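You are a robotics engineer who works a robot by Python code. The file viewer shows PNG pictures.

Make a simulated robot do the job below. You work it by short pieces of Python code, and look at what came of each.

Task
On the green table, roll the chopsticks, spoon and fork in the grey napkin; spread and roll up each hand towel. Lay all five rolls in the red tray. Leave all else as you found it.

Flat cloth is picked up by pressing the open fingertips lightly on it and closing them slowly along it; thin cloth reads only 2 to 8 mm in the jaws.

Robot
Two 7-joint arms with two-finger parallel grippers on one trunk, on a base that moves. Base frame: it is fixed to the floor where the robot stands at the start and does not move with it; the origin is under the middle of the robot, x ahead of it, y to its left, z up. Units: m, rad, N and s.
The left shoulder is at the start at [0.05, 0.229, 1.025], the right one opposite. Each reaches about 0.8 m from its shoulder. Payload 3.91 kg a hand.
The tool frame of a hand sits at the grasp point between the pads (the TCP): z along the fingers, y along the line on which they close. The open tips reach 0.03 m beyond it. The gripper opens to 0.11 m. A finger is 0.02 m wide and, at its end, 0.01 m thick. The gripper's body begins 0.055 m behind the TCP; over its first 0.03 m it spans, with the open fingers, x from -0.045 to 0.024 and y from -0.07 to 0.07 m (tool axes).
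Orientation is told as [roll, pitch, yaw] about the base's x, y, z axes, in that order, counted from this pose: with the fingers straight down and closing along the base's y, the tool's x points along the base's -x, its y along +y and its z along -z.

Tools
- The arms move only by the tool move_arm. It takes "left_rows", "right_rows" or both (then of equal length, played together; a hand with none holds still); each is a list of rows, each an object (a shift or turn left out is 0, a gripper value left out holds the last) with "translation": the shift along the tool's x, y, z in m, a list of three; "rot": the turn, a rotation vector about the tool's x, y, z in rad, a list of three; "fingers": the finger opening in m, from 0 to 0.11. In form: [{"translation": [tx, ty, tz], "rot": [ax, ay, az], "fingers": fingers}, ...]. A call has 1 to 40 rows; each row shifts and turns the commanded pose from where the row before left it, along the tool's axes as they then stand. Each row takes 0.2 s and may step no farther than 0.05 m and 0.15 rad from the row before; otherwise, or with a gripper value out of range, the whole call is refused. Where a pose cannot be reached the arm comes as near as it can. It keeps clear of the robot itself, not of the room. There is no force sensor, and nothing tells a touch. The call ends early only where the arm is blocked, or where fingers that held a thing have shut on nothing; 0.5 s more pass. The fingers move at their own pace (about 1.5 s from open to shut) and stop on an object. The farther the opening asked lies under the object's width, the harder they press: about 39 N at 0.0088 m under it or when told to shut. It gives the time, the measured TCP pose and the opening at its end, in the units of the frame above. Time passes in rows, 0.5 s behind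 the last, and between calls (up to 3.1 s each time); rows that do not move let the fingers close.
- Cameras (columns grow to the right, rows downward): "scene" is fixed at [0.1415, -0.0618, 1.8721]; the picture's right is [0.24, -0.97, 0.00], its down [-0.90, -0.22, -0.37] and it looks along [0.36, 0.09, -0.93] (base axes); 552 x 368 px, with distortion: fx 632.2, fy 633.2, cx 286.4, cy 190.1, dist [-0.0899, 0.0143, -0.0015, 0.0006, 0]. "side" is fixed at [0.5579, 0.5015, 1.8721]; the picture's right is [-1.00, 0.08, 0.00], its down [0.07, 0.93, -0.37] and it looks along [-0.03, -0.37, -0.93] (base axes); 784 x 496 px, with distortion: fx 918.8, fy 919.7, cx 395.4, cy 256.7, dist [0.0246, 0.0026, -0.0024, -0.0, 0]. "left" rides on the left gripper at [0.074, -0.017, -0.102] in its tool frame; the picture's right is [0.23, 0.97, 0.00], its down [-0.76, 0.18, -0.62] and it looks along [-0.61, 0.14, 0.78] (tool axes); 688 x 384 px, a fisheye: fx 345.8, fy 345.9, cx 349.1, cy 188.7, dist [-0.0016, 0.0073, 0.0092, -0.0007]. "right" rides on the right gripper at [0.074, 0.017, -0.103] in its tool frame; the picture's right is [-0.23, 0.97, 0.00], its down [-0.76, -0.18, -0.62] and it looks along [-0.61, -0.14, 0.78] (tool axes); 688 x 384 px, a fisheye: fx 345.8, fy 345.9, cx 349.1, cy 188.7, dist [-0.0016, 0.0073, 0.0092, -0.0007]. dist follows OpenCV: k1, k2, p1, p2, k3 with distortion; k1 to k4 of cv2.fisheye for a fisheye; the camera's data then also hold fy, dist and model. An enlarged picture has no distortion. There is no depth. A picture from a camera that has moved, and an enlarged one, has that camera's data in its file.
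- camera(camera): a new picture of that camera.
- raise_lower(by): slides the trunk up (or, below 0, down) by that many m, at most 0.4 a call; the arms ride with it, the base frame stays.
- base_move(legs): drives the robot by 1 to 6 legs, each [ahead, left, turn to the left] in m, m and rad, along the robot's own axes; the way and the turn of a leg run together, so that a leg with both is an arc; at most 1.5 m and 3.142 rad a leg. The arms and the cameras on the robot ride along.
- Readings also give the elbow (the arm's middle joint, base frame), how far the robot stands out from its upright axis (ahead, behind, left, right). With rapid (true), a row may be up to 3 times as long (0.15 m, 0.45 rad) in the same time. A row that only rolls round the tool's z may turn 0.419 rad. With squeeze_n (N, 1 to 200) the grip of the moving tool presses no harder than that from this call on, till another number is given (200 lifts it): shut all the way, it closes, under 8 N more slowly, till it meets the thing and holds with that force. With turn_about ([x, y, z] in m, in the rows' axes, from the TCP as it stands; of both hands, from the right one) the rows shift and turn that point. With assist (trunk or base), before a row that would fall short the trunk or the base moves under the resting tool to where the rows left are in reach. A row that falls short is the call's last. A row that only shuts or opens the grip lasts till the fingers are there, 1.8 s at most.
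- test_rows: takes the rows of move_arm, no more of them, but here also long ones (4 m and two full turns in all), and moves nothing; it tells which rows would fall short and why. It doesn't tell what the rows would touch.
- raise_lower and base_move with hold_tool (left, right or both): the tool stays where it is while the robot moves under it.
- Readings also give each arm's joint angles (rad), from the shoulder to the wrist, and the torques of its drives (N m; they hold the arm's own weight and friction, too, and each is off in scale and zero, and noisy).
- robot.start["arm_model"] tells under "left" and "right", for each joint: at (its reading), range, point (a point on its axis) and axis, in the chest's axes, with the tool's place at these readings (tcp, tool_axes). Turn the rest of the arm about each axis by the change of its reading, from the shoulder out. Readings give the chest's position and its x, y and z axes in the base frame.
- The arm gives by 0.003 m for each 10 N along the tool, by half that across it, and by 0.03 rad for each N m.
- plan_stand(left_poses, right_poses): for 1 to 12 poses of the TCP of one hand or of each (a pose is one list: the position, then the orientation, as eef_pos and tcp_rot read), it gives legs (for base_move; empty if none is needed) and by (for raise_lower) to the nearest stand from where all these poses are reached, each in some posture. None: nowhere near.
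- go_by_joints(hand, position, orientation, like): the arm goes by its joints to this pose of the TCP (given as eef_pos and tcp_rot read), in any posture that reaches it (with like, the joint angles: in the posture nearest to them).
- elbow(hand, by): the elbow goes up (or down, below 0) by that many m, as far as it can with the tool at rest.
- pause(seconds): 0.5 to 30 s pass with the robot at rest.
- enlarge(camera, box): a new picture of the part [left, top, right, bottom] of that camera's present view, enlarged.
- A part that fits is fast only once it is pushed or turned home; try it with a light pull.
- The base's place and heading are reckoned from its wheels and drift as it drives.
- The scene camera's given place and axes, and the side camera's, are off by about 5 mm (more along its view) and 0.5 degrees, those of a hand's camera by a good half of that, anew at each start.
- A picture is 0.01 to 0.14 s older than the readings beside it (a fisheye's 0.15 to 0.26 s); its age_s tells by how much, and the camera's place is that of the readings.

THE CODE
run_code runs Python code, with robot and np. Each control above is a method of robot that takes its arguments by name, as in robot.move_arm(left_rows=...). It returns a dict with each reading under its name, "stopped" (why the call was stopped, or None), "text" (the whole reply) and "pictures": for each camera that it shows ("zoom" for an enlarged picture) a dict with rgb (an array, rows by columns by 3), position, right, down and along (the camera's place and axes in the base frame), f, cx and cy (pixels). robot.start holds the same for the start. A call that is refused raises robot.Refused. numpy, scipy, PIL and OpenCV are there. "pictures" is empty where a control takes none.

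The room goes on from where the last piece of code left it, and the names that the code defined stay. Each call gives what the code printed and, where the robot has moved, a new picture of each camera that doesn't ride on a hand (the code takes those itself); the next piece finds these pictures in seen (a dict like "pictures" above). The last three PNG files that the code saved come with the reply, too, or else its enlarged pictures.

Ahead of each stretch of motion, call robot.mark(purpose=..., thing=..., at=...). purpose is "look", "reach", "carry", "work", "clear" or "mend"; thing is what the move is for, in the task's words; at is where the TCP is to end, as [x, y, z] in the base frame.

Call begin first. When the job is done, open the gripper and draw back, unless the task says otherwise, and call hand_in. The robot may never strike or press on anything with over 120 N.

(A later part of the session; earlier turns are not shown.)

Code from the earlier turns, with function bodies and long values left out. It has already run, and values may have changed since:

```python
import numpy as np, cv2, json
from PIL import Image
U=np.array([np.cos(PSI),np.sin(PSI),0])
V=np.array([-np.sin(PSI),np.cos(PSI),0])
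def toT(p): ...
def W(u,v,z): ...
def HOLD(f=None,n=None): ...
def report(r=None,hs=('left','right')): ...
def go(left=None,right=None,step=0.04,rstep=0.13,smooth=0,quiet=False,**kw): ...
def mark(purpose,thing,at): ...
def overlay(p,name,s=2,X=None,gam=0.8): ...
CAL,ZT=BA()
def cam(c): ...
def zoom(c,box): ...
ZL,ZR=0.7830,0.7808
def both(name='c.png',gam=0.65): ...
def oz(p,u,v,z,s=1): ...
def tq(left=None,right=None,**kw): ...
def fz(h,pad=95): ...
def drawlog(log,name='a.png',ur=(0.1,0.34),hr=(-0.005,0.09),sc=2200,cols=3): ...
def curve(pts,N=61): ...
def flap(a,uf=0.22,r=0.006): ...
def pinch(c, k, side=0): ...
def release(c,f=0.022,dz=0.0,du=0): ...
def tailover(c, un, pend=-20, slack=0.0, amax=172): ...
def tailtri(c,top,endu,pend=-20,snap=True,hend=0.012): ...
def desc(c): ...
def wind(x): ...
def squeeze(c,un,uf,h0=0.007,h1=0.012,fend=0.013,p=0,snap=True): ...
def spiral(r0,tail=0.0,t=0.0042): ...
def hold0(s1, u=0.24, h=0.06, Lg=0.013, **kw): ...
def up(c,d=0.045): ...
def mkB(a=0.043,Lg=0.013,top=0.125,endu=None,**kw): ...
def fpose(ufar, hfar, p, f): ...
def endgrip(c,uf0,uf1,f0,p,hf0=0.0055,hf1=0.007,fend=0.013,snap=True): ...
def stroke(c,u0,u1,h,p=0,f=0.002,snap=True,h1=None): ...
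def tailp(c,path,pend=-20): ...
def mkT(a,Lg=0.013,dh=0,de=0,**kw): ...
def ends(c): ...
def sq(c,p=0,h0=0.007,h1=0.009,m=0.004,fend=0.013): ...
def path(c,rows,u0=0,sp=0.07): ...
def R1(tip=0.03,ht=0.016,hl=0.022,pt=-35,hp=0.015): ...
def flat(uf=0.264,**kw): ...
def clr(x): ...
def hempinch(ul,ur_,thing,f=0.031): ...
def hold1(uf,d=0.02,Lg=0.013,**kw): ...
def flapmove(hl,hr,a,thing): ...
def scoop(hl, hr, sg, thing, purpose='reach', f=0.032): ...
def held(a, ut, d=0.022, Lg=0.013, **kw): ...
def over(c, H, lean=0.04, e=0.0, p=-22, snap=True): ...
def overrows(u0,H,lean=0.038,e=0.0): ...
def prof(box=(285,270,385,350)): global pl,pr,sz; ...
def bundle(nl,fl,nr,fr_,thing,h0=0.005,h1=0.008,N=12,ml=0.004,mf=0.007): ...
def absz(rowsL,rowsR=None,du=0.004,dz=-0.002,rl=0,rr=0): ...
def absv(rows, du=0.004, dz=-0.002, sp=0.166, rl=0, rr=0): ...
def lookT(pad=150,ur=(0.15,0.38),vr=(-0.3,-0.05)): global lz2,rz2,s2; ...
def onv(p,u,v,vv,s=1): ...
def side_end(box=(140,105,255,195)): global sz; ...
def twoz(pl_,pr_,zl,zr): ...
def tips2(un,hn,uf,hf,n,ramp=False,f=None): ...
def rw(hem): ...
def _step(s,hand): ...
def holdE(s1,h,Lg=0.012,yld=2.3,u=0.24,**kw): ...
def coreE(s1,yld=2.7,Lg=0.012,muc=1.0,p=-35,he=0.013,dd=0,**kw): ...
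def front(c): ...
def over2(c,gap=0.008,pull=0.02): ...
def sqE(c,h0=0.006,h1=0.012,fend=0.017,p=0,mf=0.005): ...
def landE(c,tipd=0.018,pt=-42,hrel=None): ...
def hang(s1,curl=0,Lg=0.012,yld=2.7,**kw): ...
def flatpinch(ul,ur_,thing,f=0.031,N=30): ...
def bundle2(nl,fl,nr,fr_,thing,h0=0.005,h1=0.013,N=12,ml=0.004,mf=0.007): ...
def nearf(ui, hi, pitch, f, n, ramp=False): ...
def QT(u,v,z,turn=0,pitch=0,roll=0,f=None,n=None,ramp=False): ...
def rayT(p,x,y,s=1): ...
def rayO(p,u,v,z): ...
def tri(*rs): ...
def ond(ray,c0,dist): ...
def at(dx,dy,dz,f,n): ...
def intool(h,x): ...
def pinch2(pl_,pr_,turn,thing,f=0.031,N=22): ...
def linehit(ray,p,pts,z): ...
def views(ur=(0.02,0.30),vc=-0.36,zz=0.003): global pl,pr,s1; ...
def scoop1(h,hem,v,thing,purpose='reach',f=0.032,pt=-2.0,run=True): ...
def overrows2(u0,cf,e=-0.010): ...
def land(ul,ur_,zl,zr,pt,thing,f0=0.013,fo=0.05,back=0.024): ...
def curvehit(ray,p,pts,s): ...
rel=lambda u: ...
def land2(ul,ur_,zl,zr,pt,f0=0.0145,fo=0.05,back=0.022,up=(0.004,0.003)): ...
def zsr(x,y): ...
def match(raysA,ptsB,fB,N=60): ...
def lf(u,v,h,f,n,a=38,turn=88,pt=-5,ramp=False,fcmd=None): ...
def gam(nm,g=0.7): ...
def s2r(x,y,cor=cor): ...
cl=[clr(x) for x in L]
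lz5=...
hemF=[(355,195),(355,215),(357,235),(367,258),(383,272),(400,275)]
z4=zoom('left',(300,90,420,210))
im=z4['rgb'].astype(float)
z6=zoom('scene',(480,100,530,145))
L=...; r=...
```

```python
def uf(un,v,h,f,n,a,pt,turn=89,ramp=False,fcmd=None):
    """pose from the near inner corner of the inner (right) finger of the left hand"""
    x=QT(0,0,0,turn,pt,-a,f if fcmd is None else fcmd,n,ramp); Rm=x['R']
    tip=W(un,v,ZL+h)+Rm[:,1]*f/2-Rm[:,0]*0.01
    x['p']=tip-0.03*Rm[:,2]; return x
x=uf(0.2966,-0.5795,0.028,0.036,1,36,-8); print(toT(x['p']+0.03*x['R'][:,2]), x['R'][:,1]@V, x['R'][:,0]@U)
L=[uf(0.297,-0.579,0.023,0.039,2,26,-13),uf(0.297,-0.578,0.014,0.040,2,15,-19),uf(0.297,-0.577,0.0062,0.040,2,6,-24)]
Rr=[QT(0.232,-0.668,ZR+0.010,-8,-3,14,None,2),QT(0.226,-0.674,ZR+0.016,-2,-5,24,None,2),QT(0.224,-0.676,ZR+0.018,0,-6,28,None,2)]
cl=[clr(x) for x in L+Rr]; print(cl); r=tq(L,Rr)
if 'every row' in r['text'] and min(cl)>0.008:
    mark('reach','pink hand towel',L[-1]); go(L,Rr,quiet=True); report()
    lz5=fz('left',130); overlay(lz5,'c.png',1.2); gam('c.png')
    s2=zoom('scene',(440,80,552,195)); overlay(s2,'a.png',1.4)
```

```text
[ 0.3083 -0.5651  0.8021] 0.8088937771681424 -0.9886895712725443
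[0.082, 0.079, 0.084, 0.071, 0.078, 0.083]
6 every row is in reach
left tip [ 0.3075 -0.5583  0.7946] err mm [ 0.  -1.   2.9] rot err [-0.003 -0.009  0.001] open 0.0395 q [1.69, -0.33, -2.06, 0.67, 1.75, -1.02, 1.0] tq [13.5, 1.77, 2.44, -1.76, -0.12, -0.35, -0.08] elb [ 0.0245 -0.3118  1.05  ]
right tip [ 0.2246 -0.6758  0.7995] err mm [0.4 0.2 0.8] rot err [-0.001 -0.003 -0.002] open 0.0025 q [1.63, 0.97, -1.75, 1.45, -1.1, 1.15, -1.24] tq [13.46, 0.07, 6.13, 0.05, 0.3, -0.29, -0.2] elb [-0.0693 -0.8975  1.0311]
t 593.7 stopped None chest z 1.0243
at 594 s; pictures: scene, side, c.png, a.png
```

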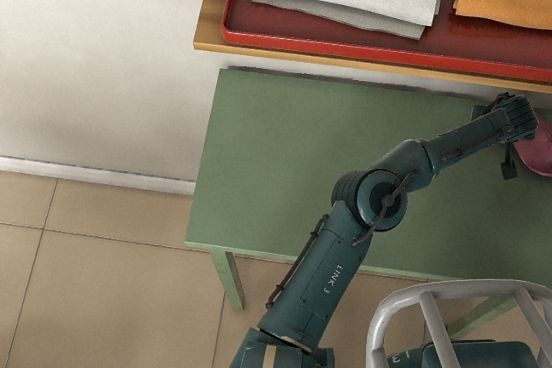

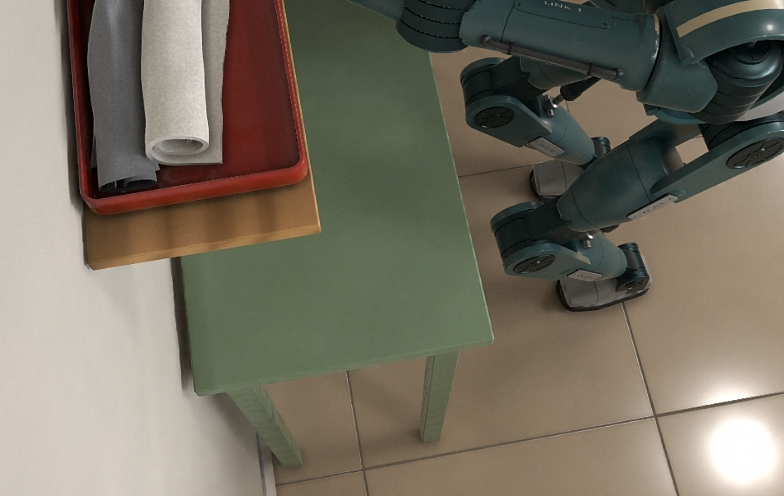

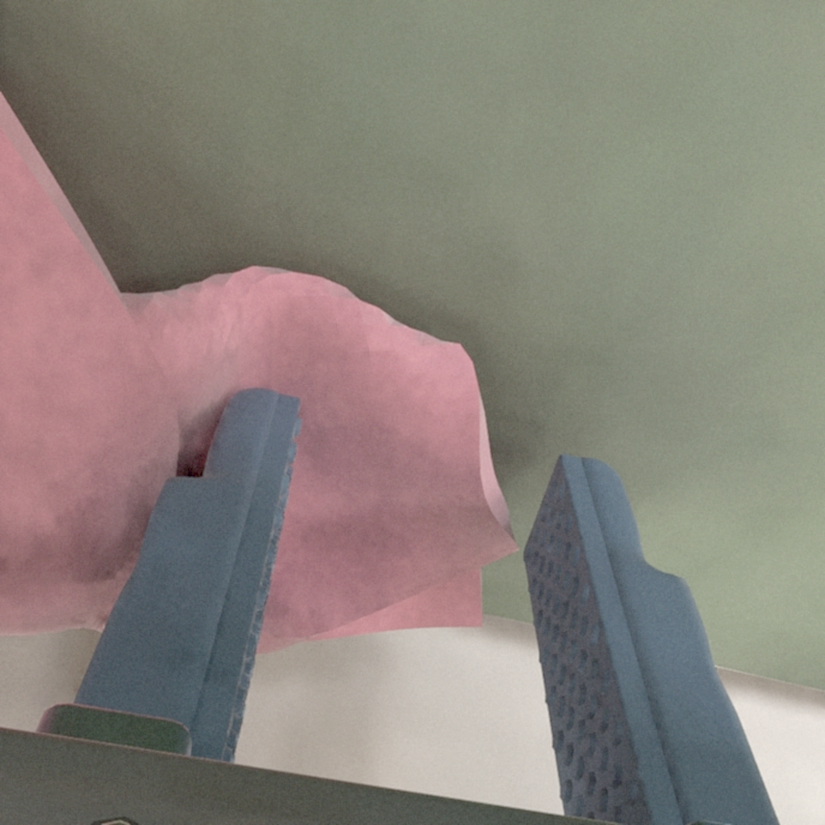

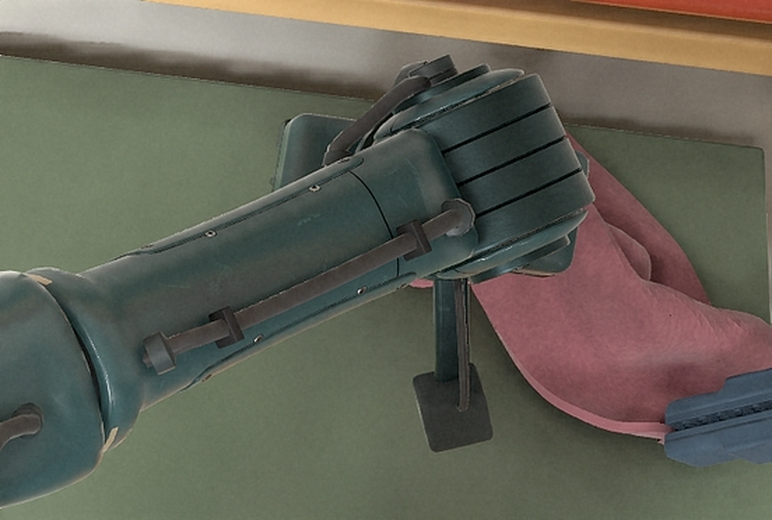

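```python
L=[uf(0.297,-0.577,0.0072,0.026,3,6,-24,ramp=True),uf(0.297,-0.577,0.0082,0.013,3,6,-24,ramp=True)]
r=tq(L,None)
if 'every row' in r['text']:
    mark('reach','pink hand towel',L[-1]); go(L,None,quiet=True); report(hs=('left',))
    lz5=fz('left',130); overlay(lz5,'a.png',1.2); gam('a.png')
    go([uf(0.297,-0.575,0.0095,0.004,1,6,-24,fcmd=0.0),HOLD(0.0,1)],None,squeeze_n=25)
    lz6=fz('left',130); overlay(lz6,'c.png',1.2); gam('c.png')
```

```text
6 every row is in reach
left tip [ 0.3065 -0.5697  0.7968] err mm [-0.1  1.   2. ] rot err [ 0.001 -0.003  0.001] open 0.0129 q [1.67, -0.39, -2.04, 0.58, 1.76, -1.05, 0.96] tq [14.05, -0.15, 2.79, -2.5, -0.12, 0.19, -0.04] elb [ 0.0179 -0.3274  1.043 ]
t 595.2 stopped None chest z 1.0243
left tip [ 0.3062 -0.5729  0.7979] err mm [-0.1  0.2  1.4] rot err [ 0.003 -0.003  0.005] open 0.0068 q [1.66, -0.41, -2.04, 0.55, 1.76, -1.06, 0.95] tq [14.16, 0.08, 2.91, -2.67, -0.1, 0.03, -0.07] elb [ 0.0154 -0.3319  1.0409]
t 595.8 stopped None chest z 1.0243
at 596 s; pictures: scene, side, a.png, c.png
```

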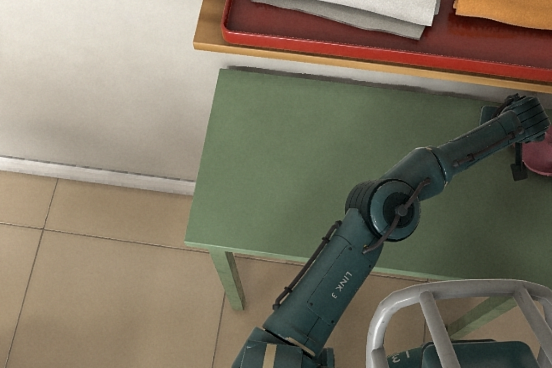

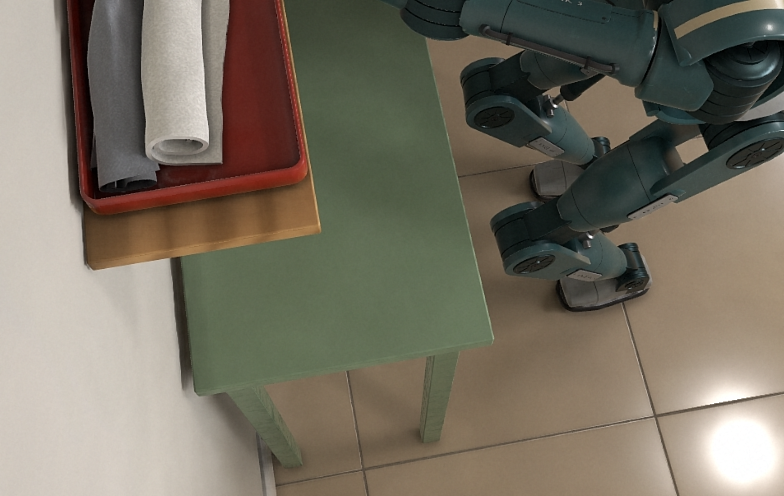

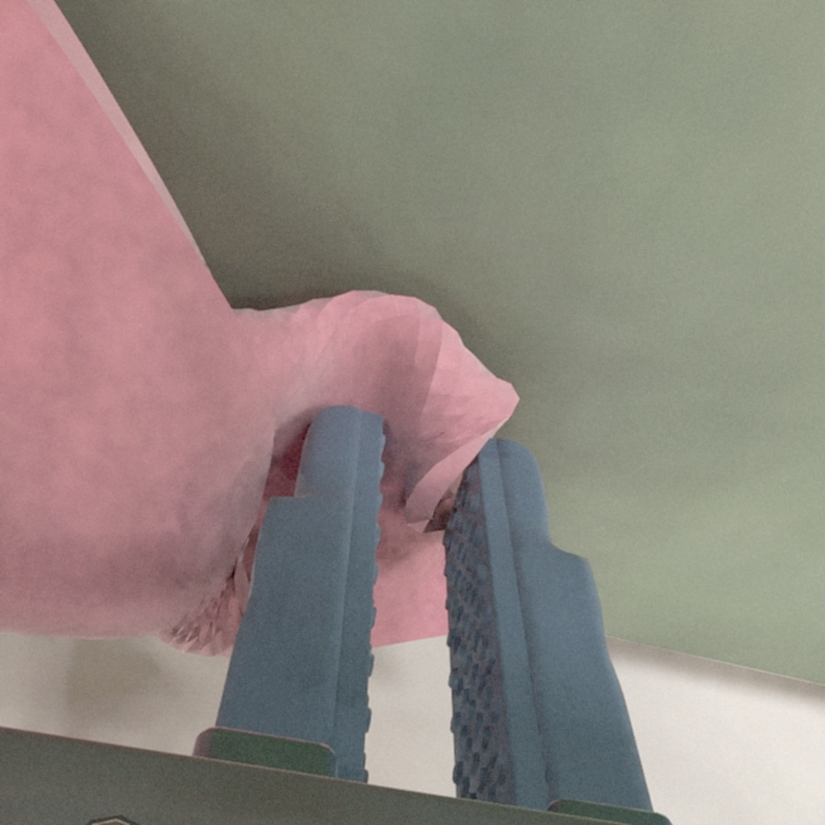

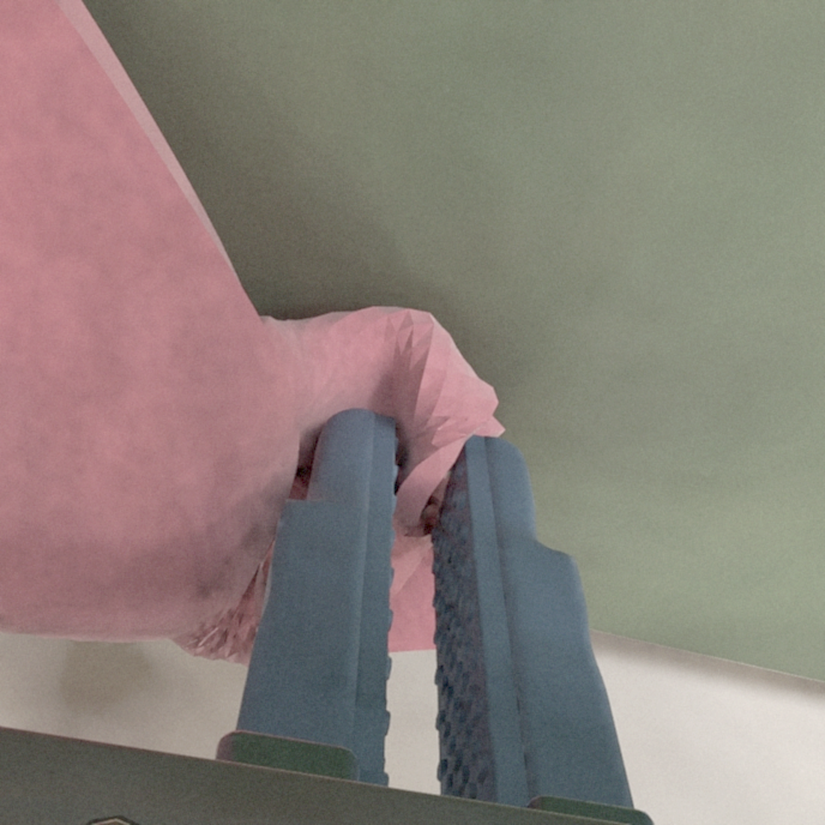

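```python
L=[HOLD(0.0,1),QT(0.297,-0.565,0.815,88,-22,-8,None,2),QT(0.262,-0.535,0.85,82,-17,-12,None,3)]
Rr=[HOLD(None,1),QT(0.213,-0.677,0.815,0,-7,25,None,2),QT(0.185,-0.675,0.848,0,-9,20,None,3)]
cl=[clr(x) for x in L[1:]+Rr[1:]]; print(cl); r=tq(L,Rr)
if 'every row' in r['text'] and min(cl)>0.008:
    mark('work','pink hand towel',L[-1]); go(L,Rr,quiet=True); report()
    lz6=fz('left',170); overlay(lz6,'c.png',1.2); gam('c.png'); pl,pr=both('b.png',0.8)
    s2=zoom('scene',(420,80,552,215)); overlay(s2,'a.png',1.4)
```

```text
[0.058, 0.019, 0.062, 0.031]
6 every row is in reach
left tip [ 0.2616 -0.5352  0.8499] err mm [-0.4 -0.3 -0.1] rot err [ 0.003  0.002 -0.002] open 0.0049 q [1.85, -0.1, -1.94, 1.04, 1.85, -1.06, 0.93] tq [16.0, 2.24, 5.27, -2.77, -0.14, 0.27, -0.08] elb [ 0.0344 -0.2423  1.1029]
right tip [ 0.1863 -0.6741  0.8476] err mm [ 1.2  0.7 -0.4] rot err [ 0.005 -0.001 -0.001] open 0.0023 q [1.81, 1.07, -1.8, 1.73, -1.26, 1.2, -1.0] tq [10.84, -1.21, 6.45, -0.27, 0.04, -0.45, -0.22] elb [-0.0984 -0.9149  1.061 ]
t 598.0 stopped None chest z 1.0252
at 598 s; pictures: scene, side, c.png, b.png, a.png
```

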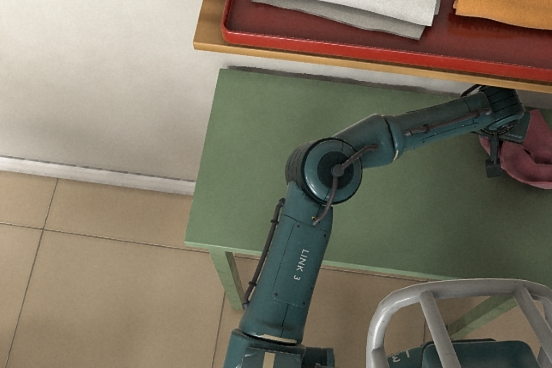

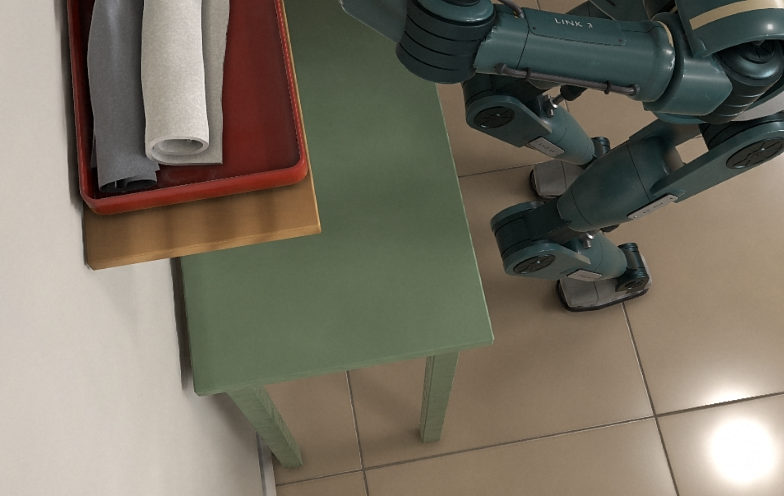

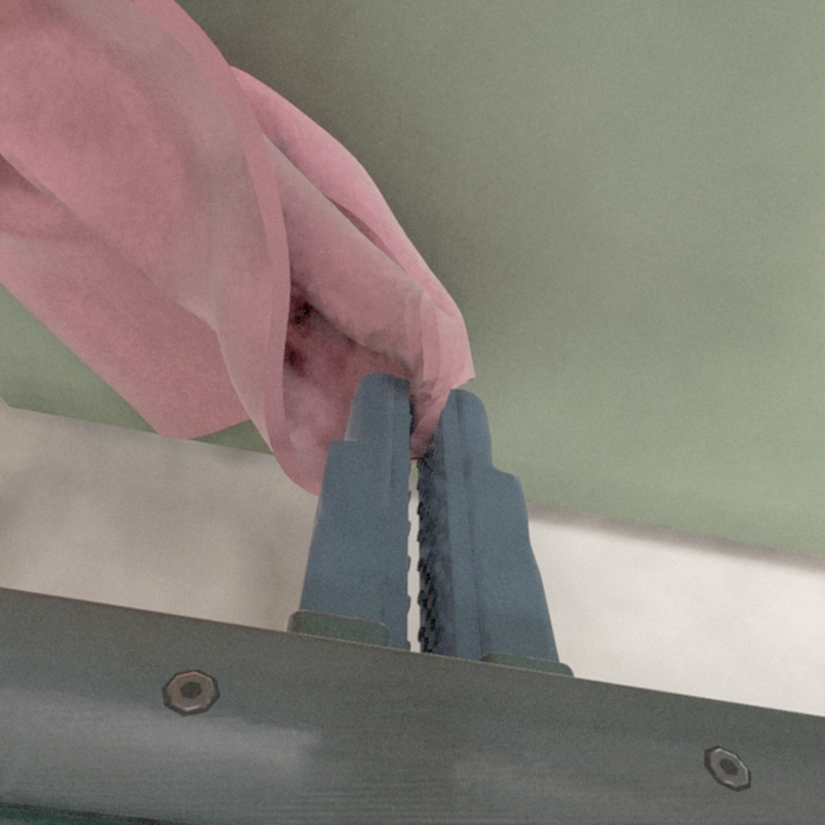

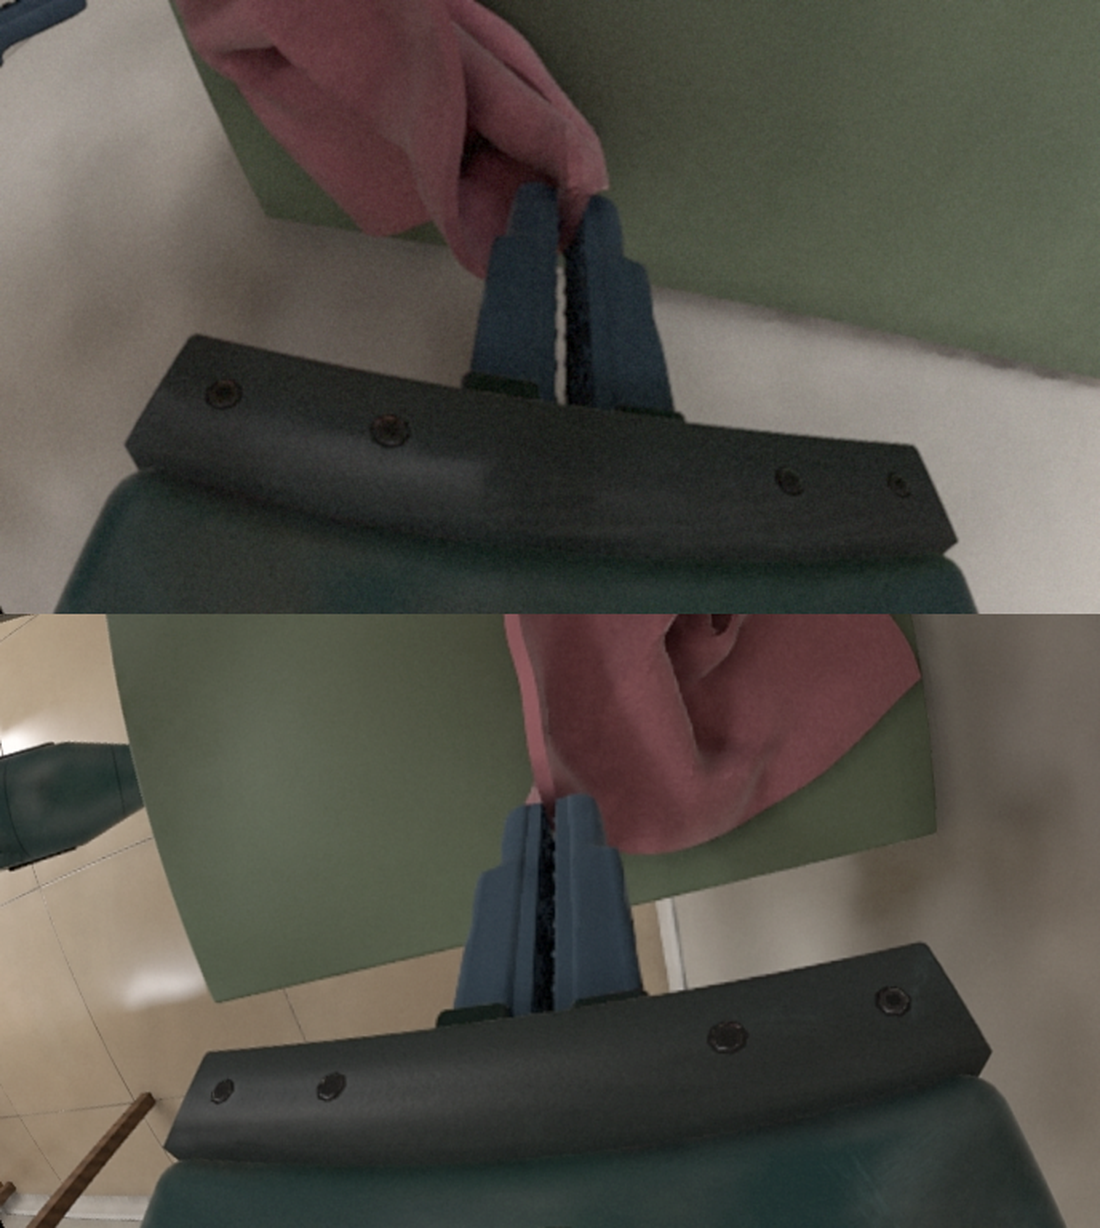

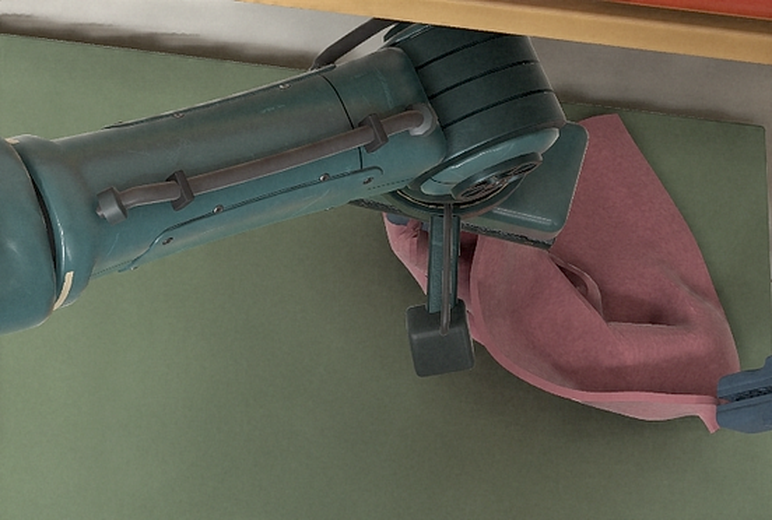

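```python
L=[QT(0.19,-0.49,0.883,76,-19,-12,None,2),QT(0.11,-0.43,0.965,66,-16,-12,None,3),QT(0.065,-0.35,1.035,56,-13,-12,None,3),QT(0.05,-0.275,1.06,50,-13,-12,None,3)]
Rr=[QT(0.145,-0.665,0.885,0,-12,14,None,2),QT(0.09,-0.615,0.965,0,-13,8,None,3),QT(0.062,-0.54,1.035,0,-13,3,None,3),QT(0.054,-0.465,1.06,0,-13,0,None,3)]
cl=[clr(x) for x in L+Rr]; print(cl); r=tq(L,Rr)
if 'every row' in r['text'] and min(cl)>0.008:
    mark('work','pink hand towel',Rr[-1]); go(L,Rr,quiet=True); report()
    pl,pr=both('a.png',0.8); sz=zoom('side',(300,0,480,200)); overlay(sz,'b.png',1.2); s1=zoom('scene',(310,130,530,290)); overlay(s1,'c.png',1.5)
```

```text
[0.029, 0.09, 0.124, 0.139, 0.044, 0.1, 0.128, 0.137]
11 every row is in reach
STOPPED t: 599.9
left_eef_pos: [0.5275, -0.1653, 1.0338]
left_tcp_rot: [-0.058, -0.321, -0.443]
left_opening: 0.0047
left_joint angles: [2.293, 0.546, -1.738, 1.946, 2.025, -1.299, 0.819]
left_joint torques: [10.5, -0.6, 5.33, -3.97, -0.18, 0.13, -0.03]
left_elbow: [0.367, 0.15, 1.204]
right_eef_pos: [0.5377, -0.3619, 1.035]
right_tcp_rot: [0.23, 0.089, -1.454]
right_opening: 0.0
right_joint angles: [2.236, 0.829, -1.649, 2.051, -1.168, 1.566, -0.342]
right_joint torques: [8.79, -0.83, 5.08, -2.92, -0.21, -0.17, -0.27]
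right_elbow: [0.4159, -0.6669, 1.1622]
left joints allow a turn about the tool's z of: [3.84, -2.793]
right joints allow a turn about the tool's z of: [3.665, -2.618]
trunk travel left (down, up): [-0.245, 0.258]
robot x, y, heading: [0.1437, -0.2458, 0.1]
stands out: [0.43, 0.3, 0.44, 0.51]
chest position: [0.146, -0.2476, 1.0248]
chest axes: [[0.9952, 0.0983, -0.0002], [-0.0983,
left tip [ 0.0832 -0.3845  1.0054] err mm [  32.6 -109.4  -54.8] rot err [-0.045  0.011  0.168] open 0.0047 q [2.29, 0.55, -1.74, 1.95, 2.02, -1.3, 0.82] tq [10.5, -0.6, 5.33, -3.97, -0.18, 0.13, -0.03] elb [-0.0539 -0.0491  1.204 ]
right tip [ 0.0743 -0.5721  1.0059] err mm [  20.2 -109.9  -54.2] rot err [0.089 0.006 0.022] open 0.0 q [2.24, 0.83, -1.65, 2.05, -1.17, 1.57, -0.34] tq [8.79, -0.83, 5.08, -2.92, -0.21, -0.17, -0.27] elb [-0.0827 -0.867   1.1622]
t 599.9 stopped stopped in row 7 (right hand): the held thing left the tool; the commanded pose is now the measured one chest z 1.0248
left tip [ 0.0832 -0.3845  1.0054] err mm [0. 0. 0.] rot err [0. 0. 0.] open 0.0047 q [2.29, 0.55, -1.74, 1.95, 2.02, -1.3, 0.82] tq [10.5, -0.6, 5.33, -3.97, -0.18, 0.13, -0.03] elb [-0.0539 -0.0491  1.204 ]
right tip [ 0.0743 -0.5721  1.0059] err mm [0. 0. 0.] rot err [0. 0. 0.] open 0.0 q [2.24, 0.83, -1.65, 2.05, -1.17, 1.57, -0.34] tq [8.79, -0.83, 5.08, -2.92, -0.21, -0.17, -0.27] elb [-0.0827 -0.867   1.1622]
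t 599.9 stopped stopped in row 7 (right hand): the held thing left the tool; the commanded pose is now the measured one chest z 1.0248
at 601 s; pictures: scene, side, a.png, b.png, c.png
```

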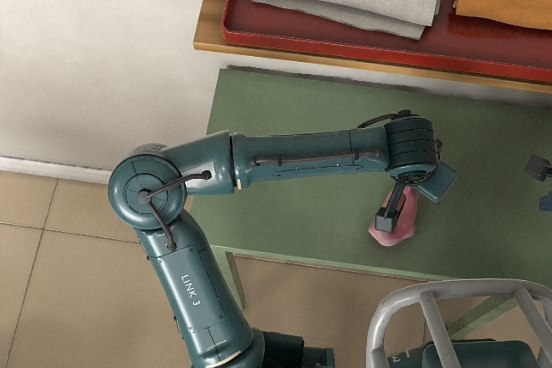

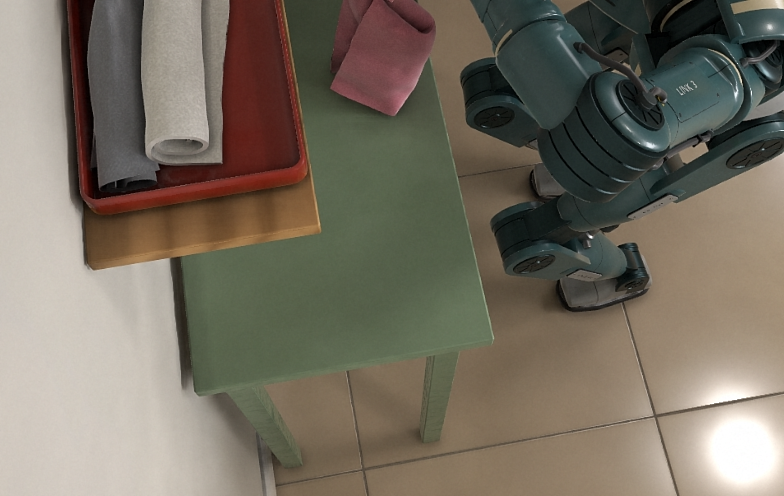

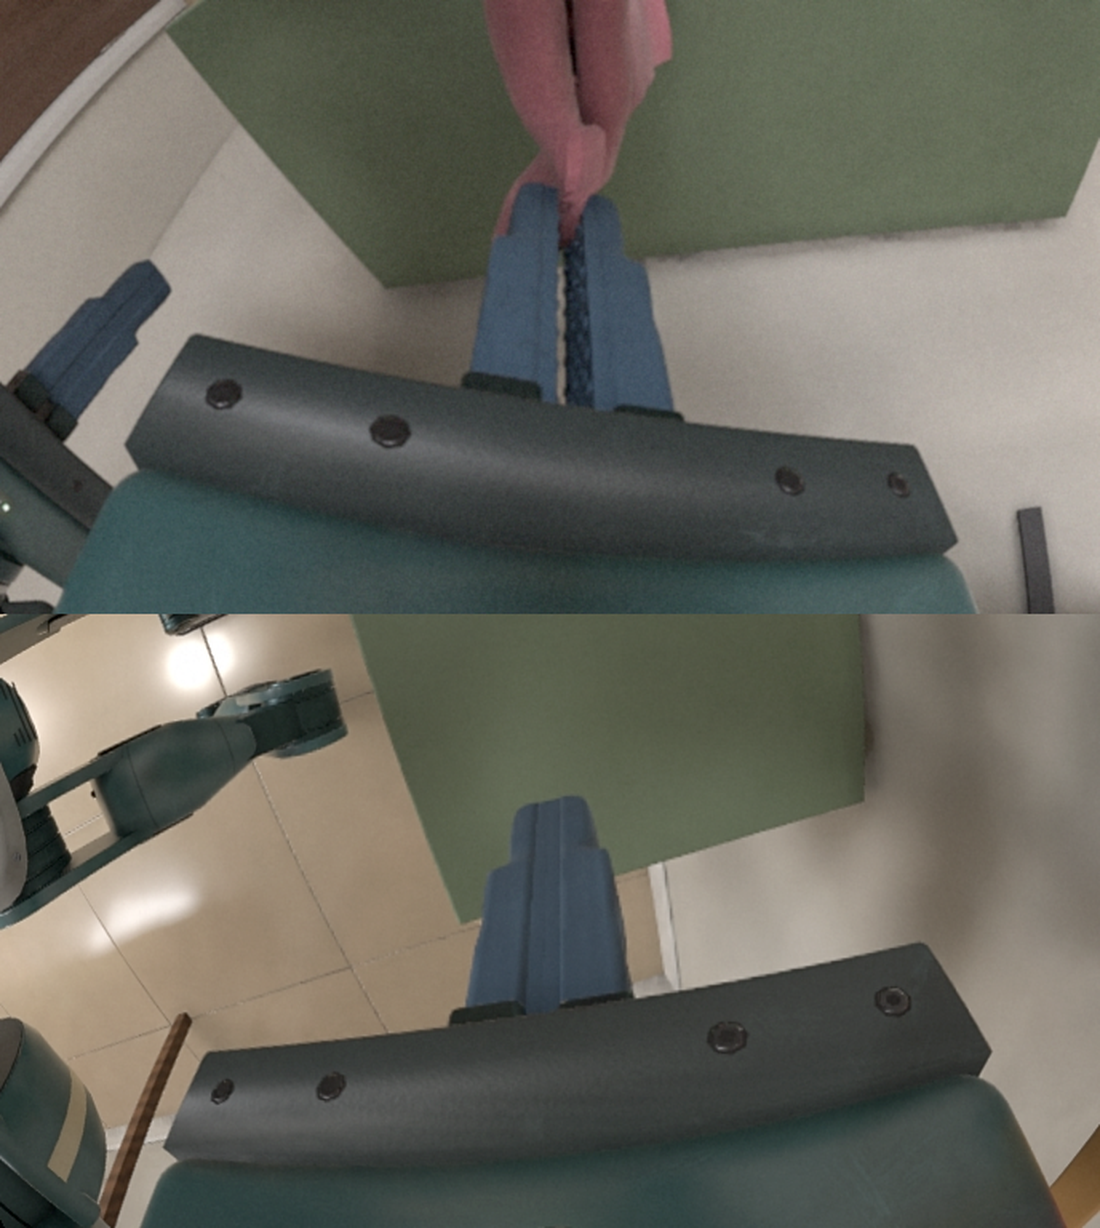

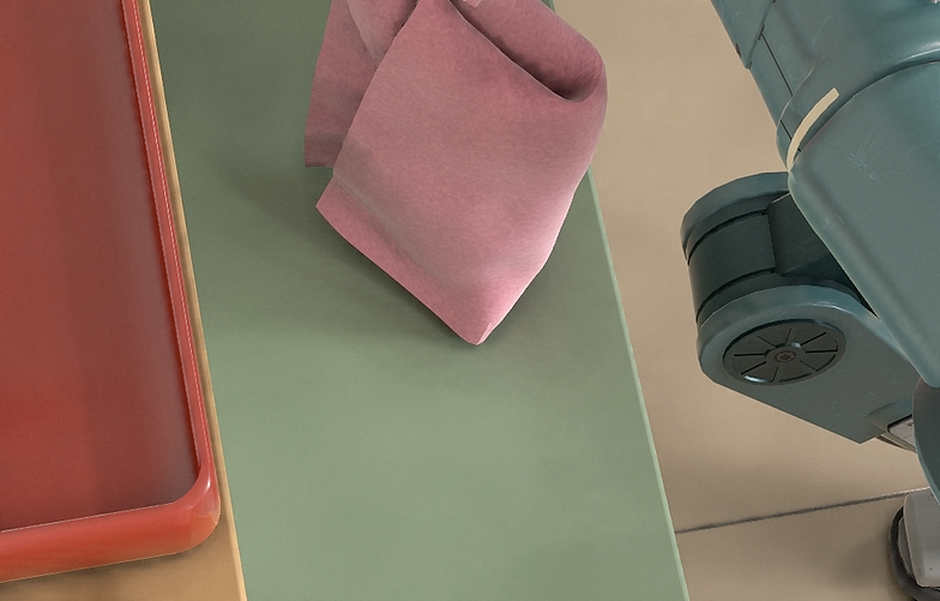

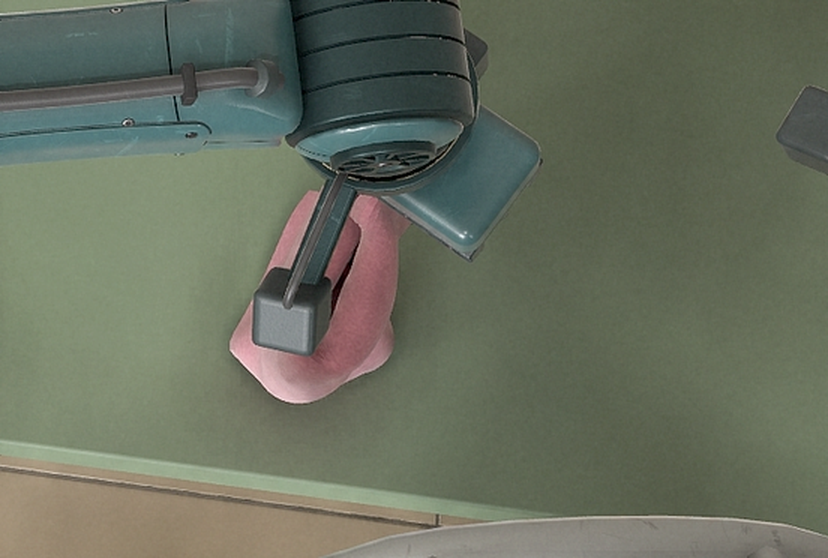

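```python
z4=zoom('left',(270,0,450,170)); overlay(z4,'a.png',1.25); gam('a.png',0.8)
sz=zoom('side',(320,0,450,125)); overlay(sz,'b.png',1.2)
s1=zoom('scene',(355,175,435,255)); overlay(s1,'c.png',1.5)
```

```text
at 604 s; pictures: a.png, b.png, c.png
```

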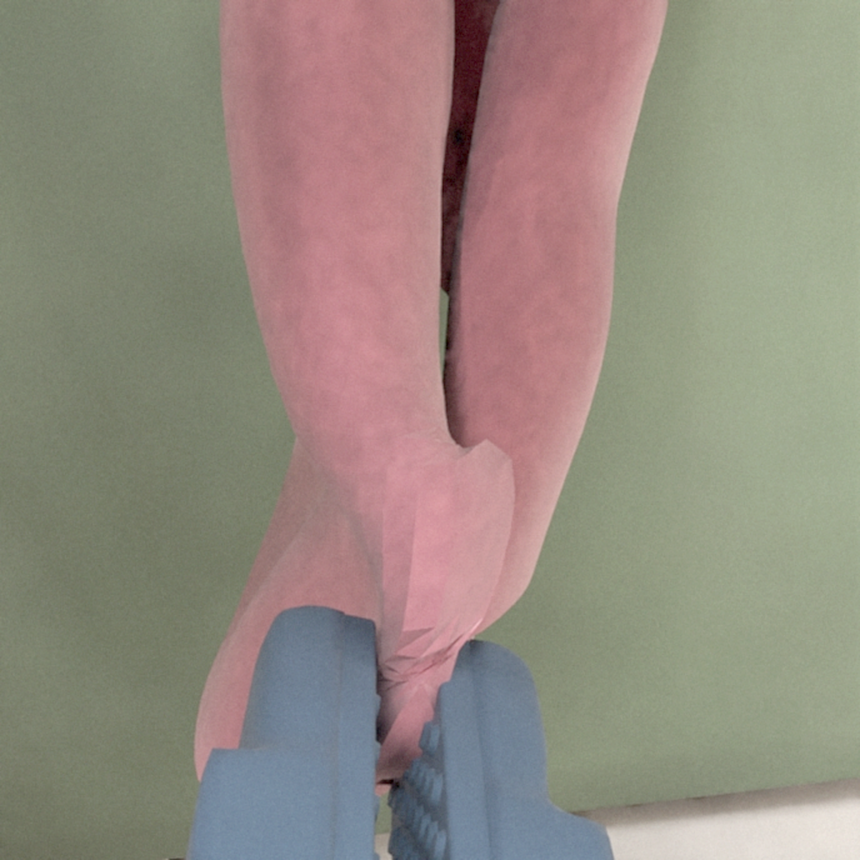

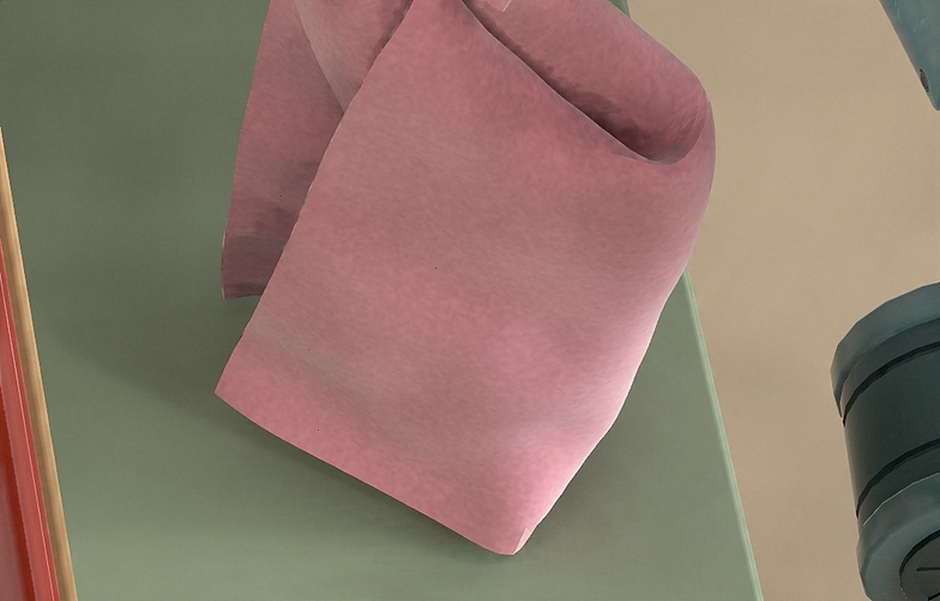

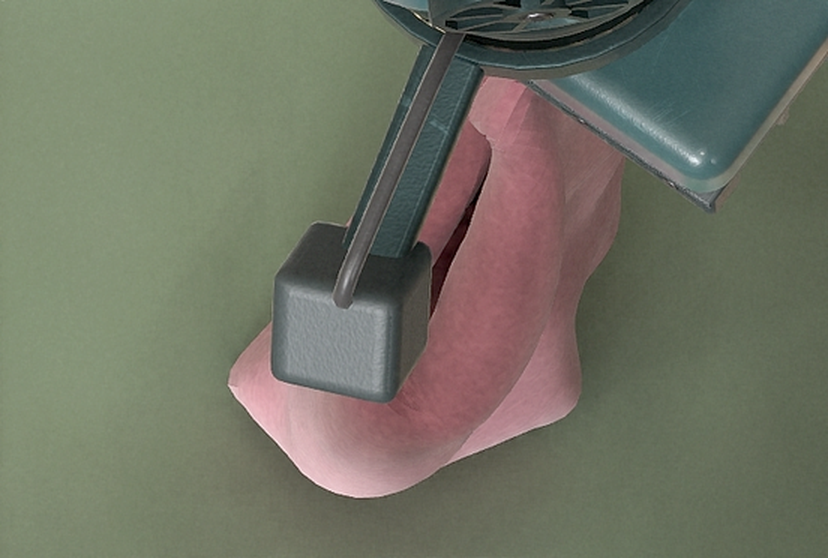

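```python
print('fold tip',tri(rayT(sz,515,552,1.2),rayT(s1,229,385,1.5)),oz(sz,515,552,ZT+0.005,1.2),oz(s1,229,385,ZT+0.005,1.5))
for nm,p in [('c1',(217,392)),('c2',(222,296)),('crease',(250,330))]:
    print(nm,[oz(sz,*p,ZT+h,1.2) for h in (0.003,0.02,0.04)])
pl=cam('left'); 
print('left cam corner',[oz(pl,672,60,ZL+h,1.6) for h in (0.003,0.02,0.04)])
print(tri(rayT(sz,217,392,1.2),rayT(pl,672,60,1.6)),tri(rayT(sz,222,296,1.2),rayT(pl,672,60,1.6)))
im=pl['rgb']; Image.fromarray(im).resize((1100,614),Image.LANCZOS).save('a.png'); gam('a.png',0.8)
s3=zoom('scene',(350,140,470,260)); overlay(s3,'c.png',1.5)
```

```text
fold tip (array([ 0.0706, -0.3357,  0.7891]), [0.0005, 0.0005]) [ 0.0709 -0.3359  0.7896] [ 0.07   -0.3353  0.7896]
c1 [array([ 0.1435, -0.4013,  0.7876]), array([ 0.144 , -0.3905,  0.8046]), array([ 0.1446, -0.3778,  0.8246])]
c2 [array([ 0.1375, -0.4319,  0.7876]), array([ 0.1381, -0.4206,  0.8046]), array([ 0.1388, -0.4074,  0.8246])]
crease [array([ 0.1315, -0.4196,  0.7876]), array([ 0.1322, -0.4085,  0.8046]), array([ 0.133 , -0.3955,  0.8246])]
left cam corner [array([ 0.168 , -0.3659,  0.786 ]), array([ 0.1581, -0.3643,  0.803 ]), array([ 0.1466, -0.3624,  0.823 ])]
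(array([ 0.142 , -0.3645,  0.8381]), [0.005, 0.005]) (array([ 0.1326, -0.3674,  0.8663]), [0.0129, 0.0129])
at 604 s; pictures: a.png, c.png
```

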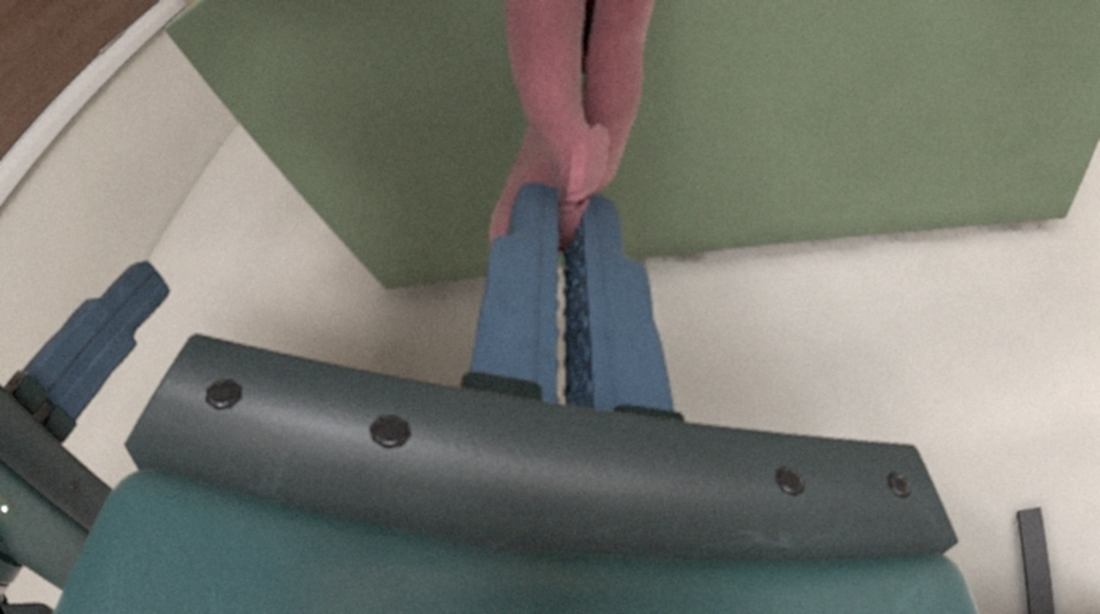

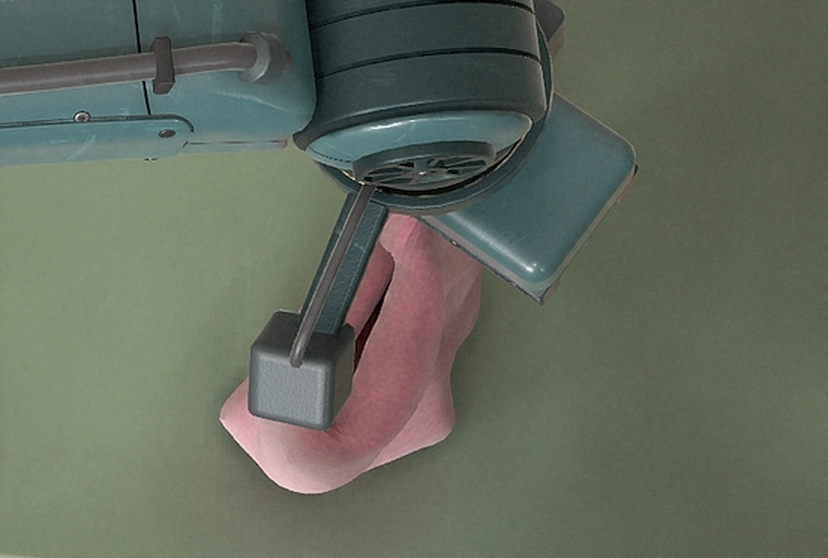

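```python
L=[QT(0.068,-0.365,1.05,75,-13,-9,None,2),QT(0.055,-0.335,1.068,120,-13,-5,None,4),QT(0.05,-0.318,1.068,162,-13,-2,None,4)]
Rr=[QT(0.07,-0.575,0.99,0,-13,3,0.03,2),QT(0.065,-0.58,0.95,0,-11,3,0.03,4),QT(0.06,-0.58,0.92,0,-10,3,0.03,4)]
cl=[clr(x) for x in L+Rr]; print(cl); r=tq(L,Rr)
if 'every row' in r['text'] and min(cl)>0.008:
    mark('mend','pink hand towel',L[-1]); go(L,Rr,quiet=True); report()
    pl,pr=both('a.png',0.8); sz=zoom('side',(320,0,500,200)); overlay(sz,'b.png',1.2); s1=zoom('scene',(310,130,490,290)); overlay(s1,'c.png',1.5)
```

```text
[0.122, 0.135, 0.141, 0.12, 0.118, 0.119]
13 every row is in reach
left tip [ 0.0497 -0.3182  1.0678] err mm [-0.4 -0.2 -0.2] rot err [ 0.003 -0.001  0.   ] open 0.004 q [2.66, 0.57, -1.94, 1.91, 2.29, -1.47, 2.42] tq [8.94, -1.44, 3.85, -4.66, -0.31, 0.19, 0.08] elb [-0.1314 -0.0407  1.2608]
right tip [ 0.0605 -0.5796  0.92  ] err mm [ 0.5  0.4 -0. ] rot err [0.    0.001 0.001] open 0.03 q [2.1, 0.87, -1.74, 2.21, -1.31, 1.47, -0.26] tq [9.74, -0.98, 5.36, -1.59, -0.13, -0.04, -0.26] elb [-0.0738 -0.8768  1.1298]
t 607.4 stopped None chest z 1.0248
at 609 s; pictures: scene, side, a.png, b.png, c.png
```

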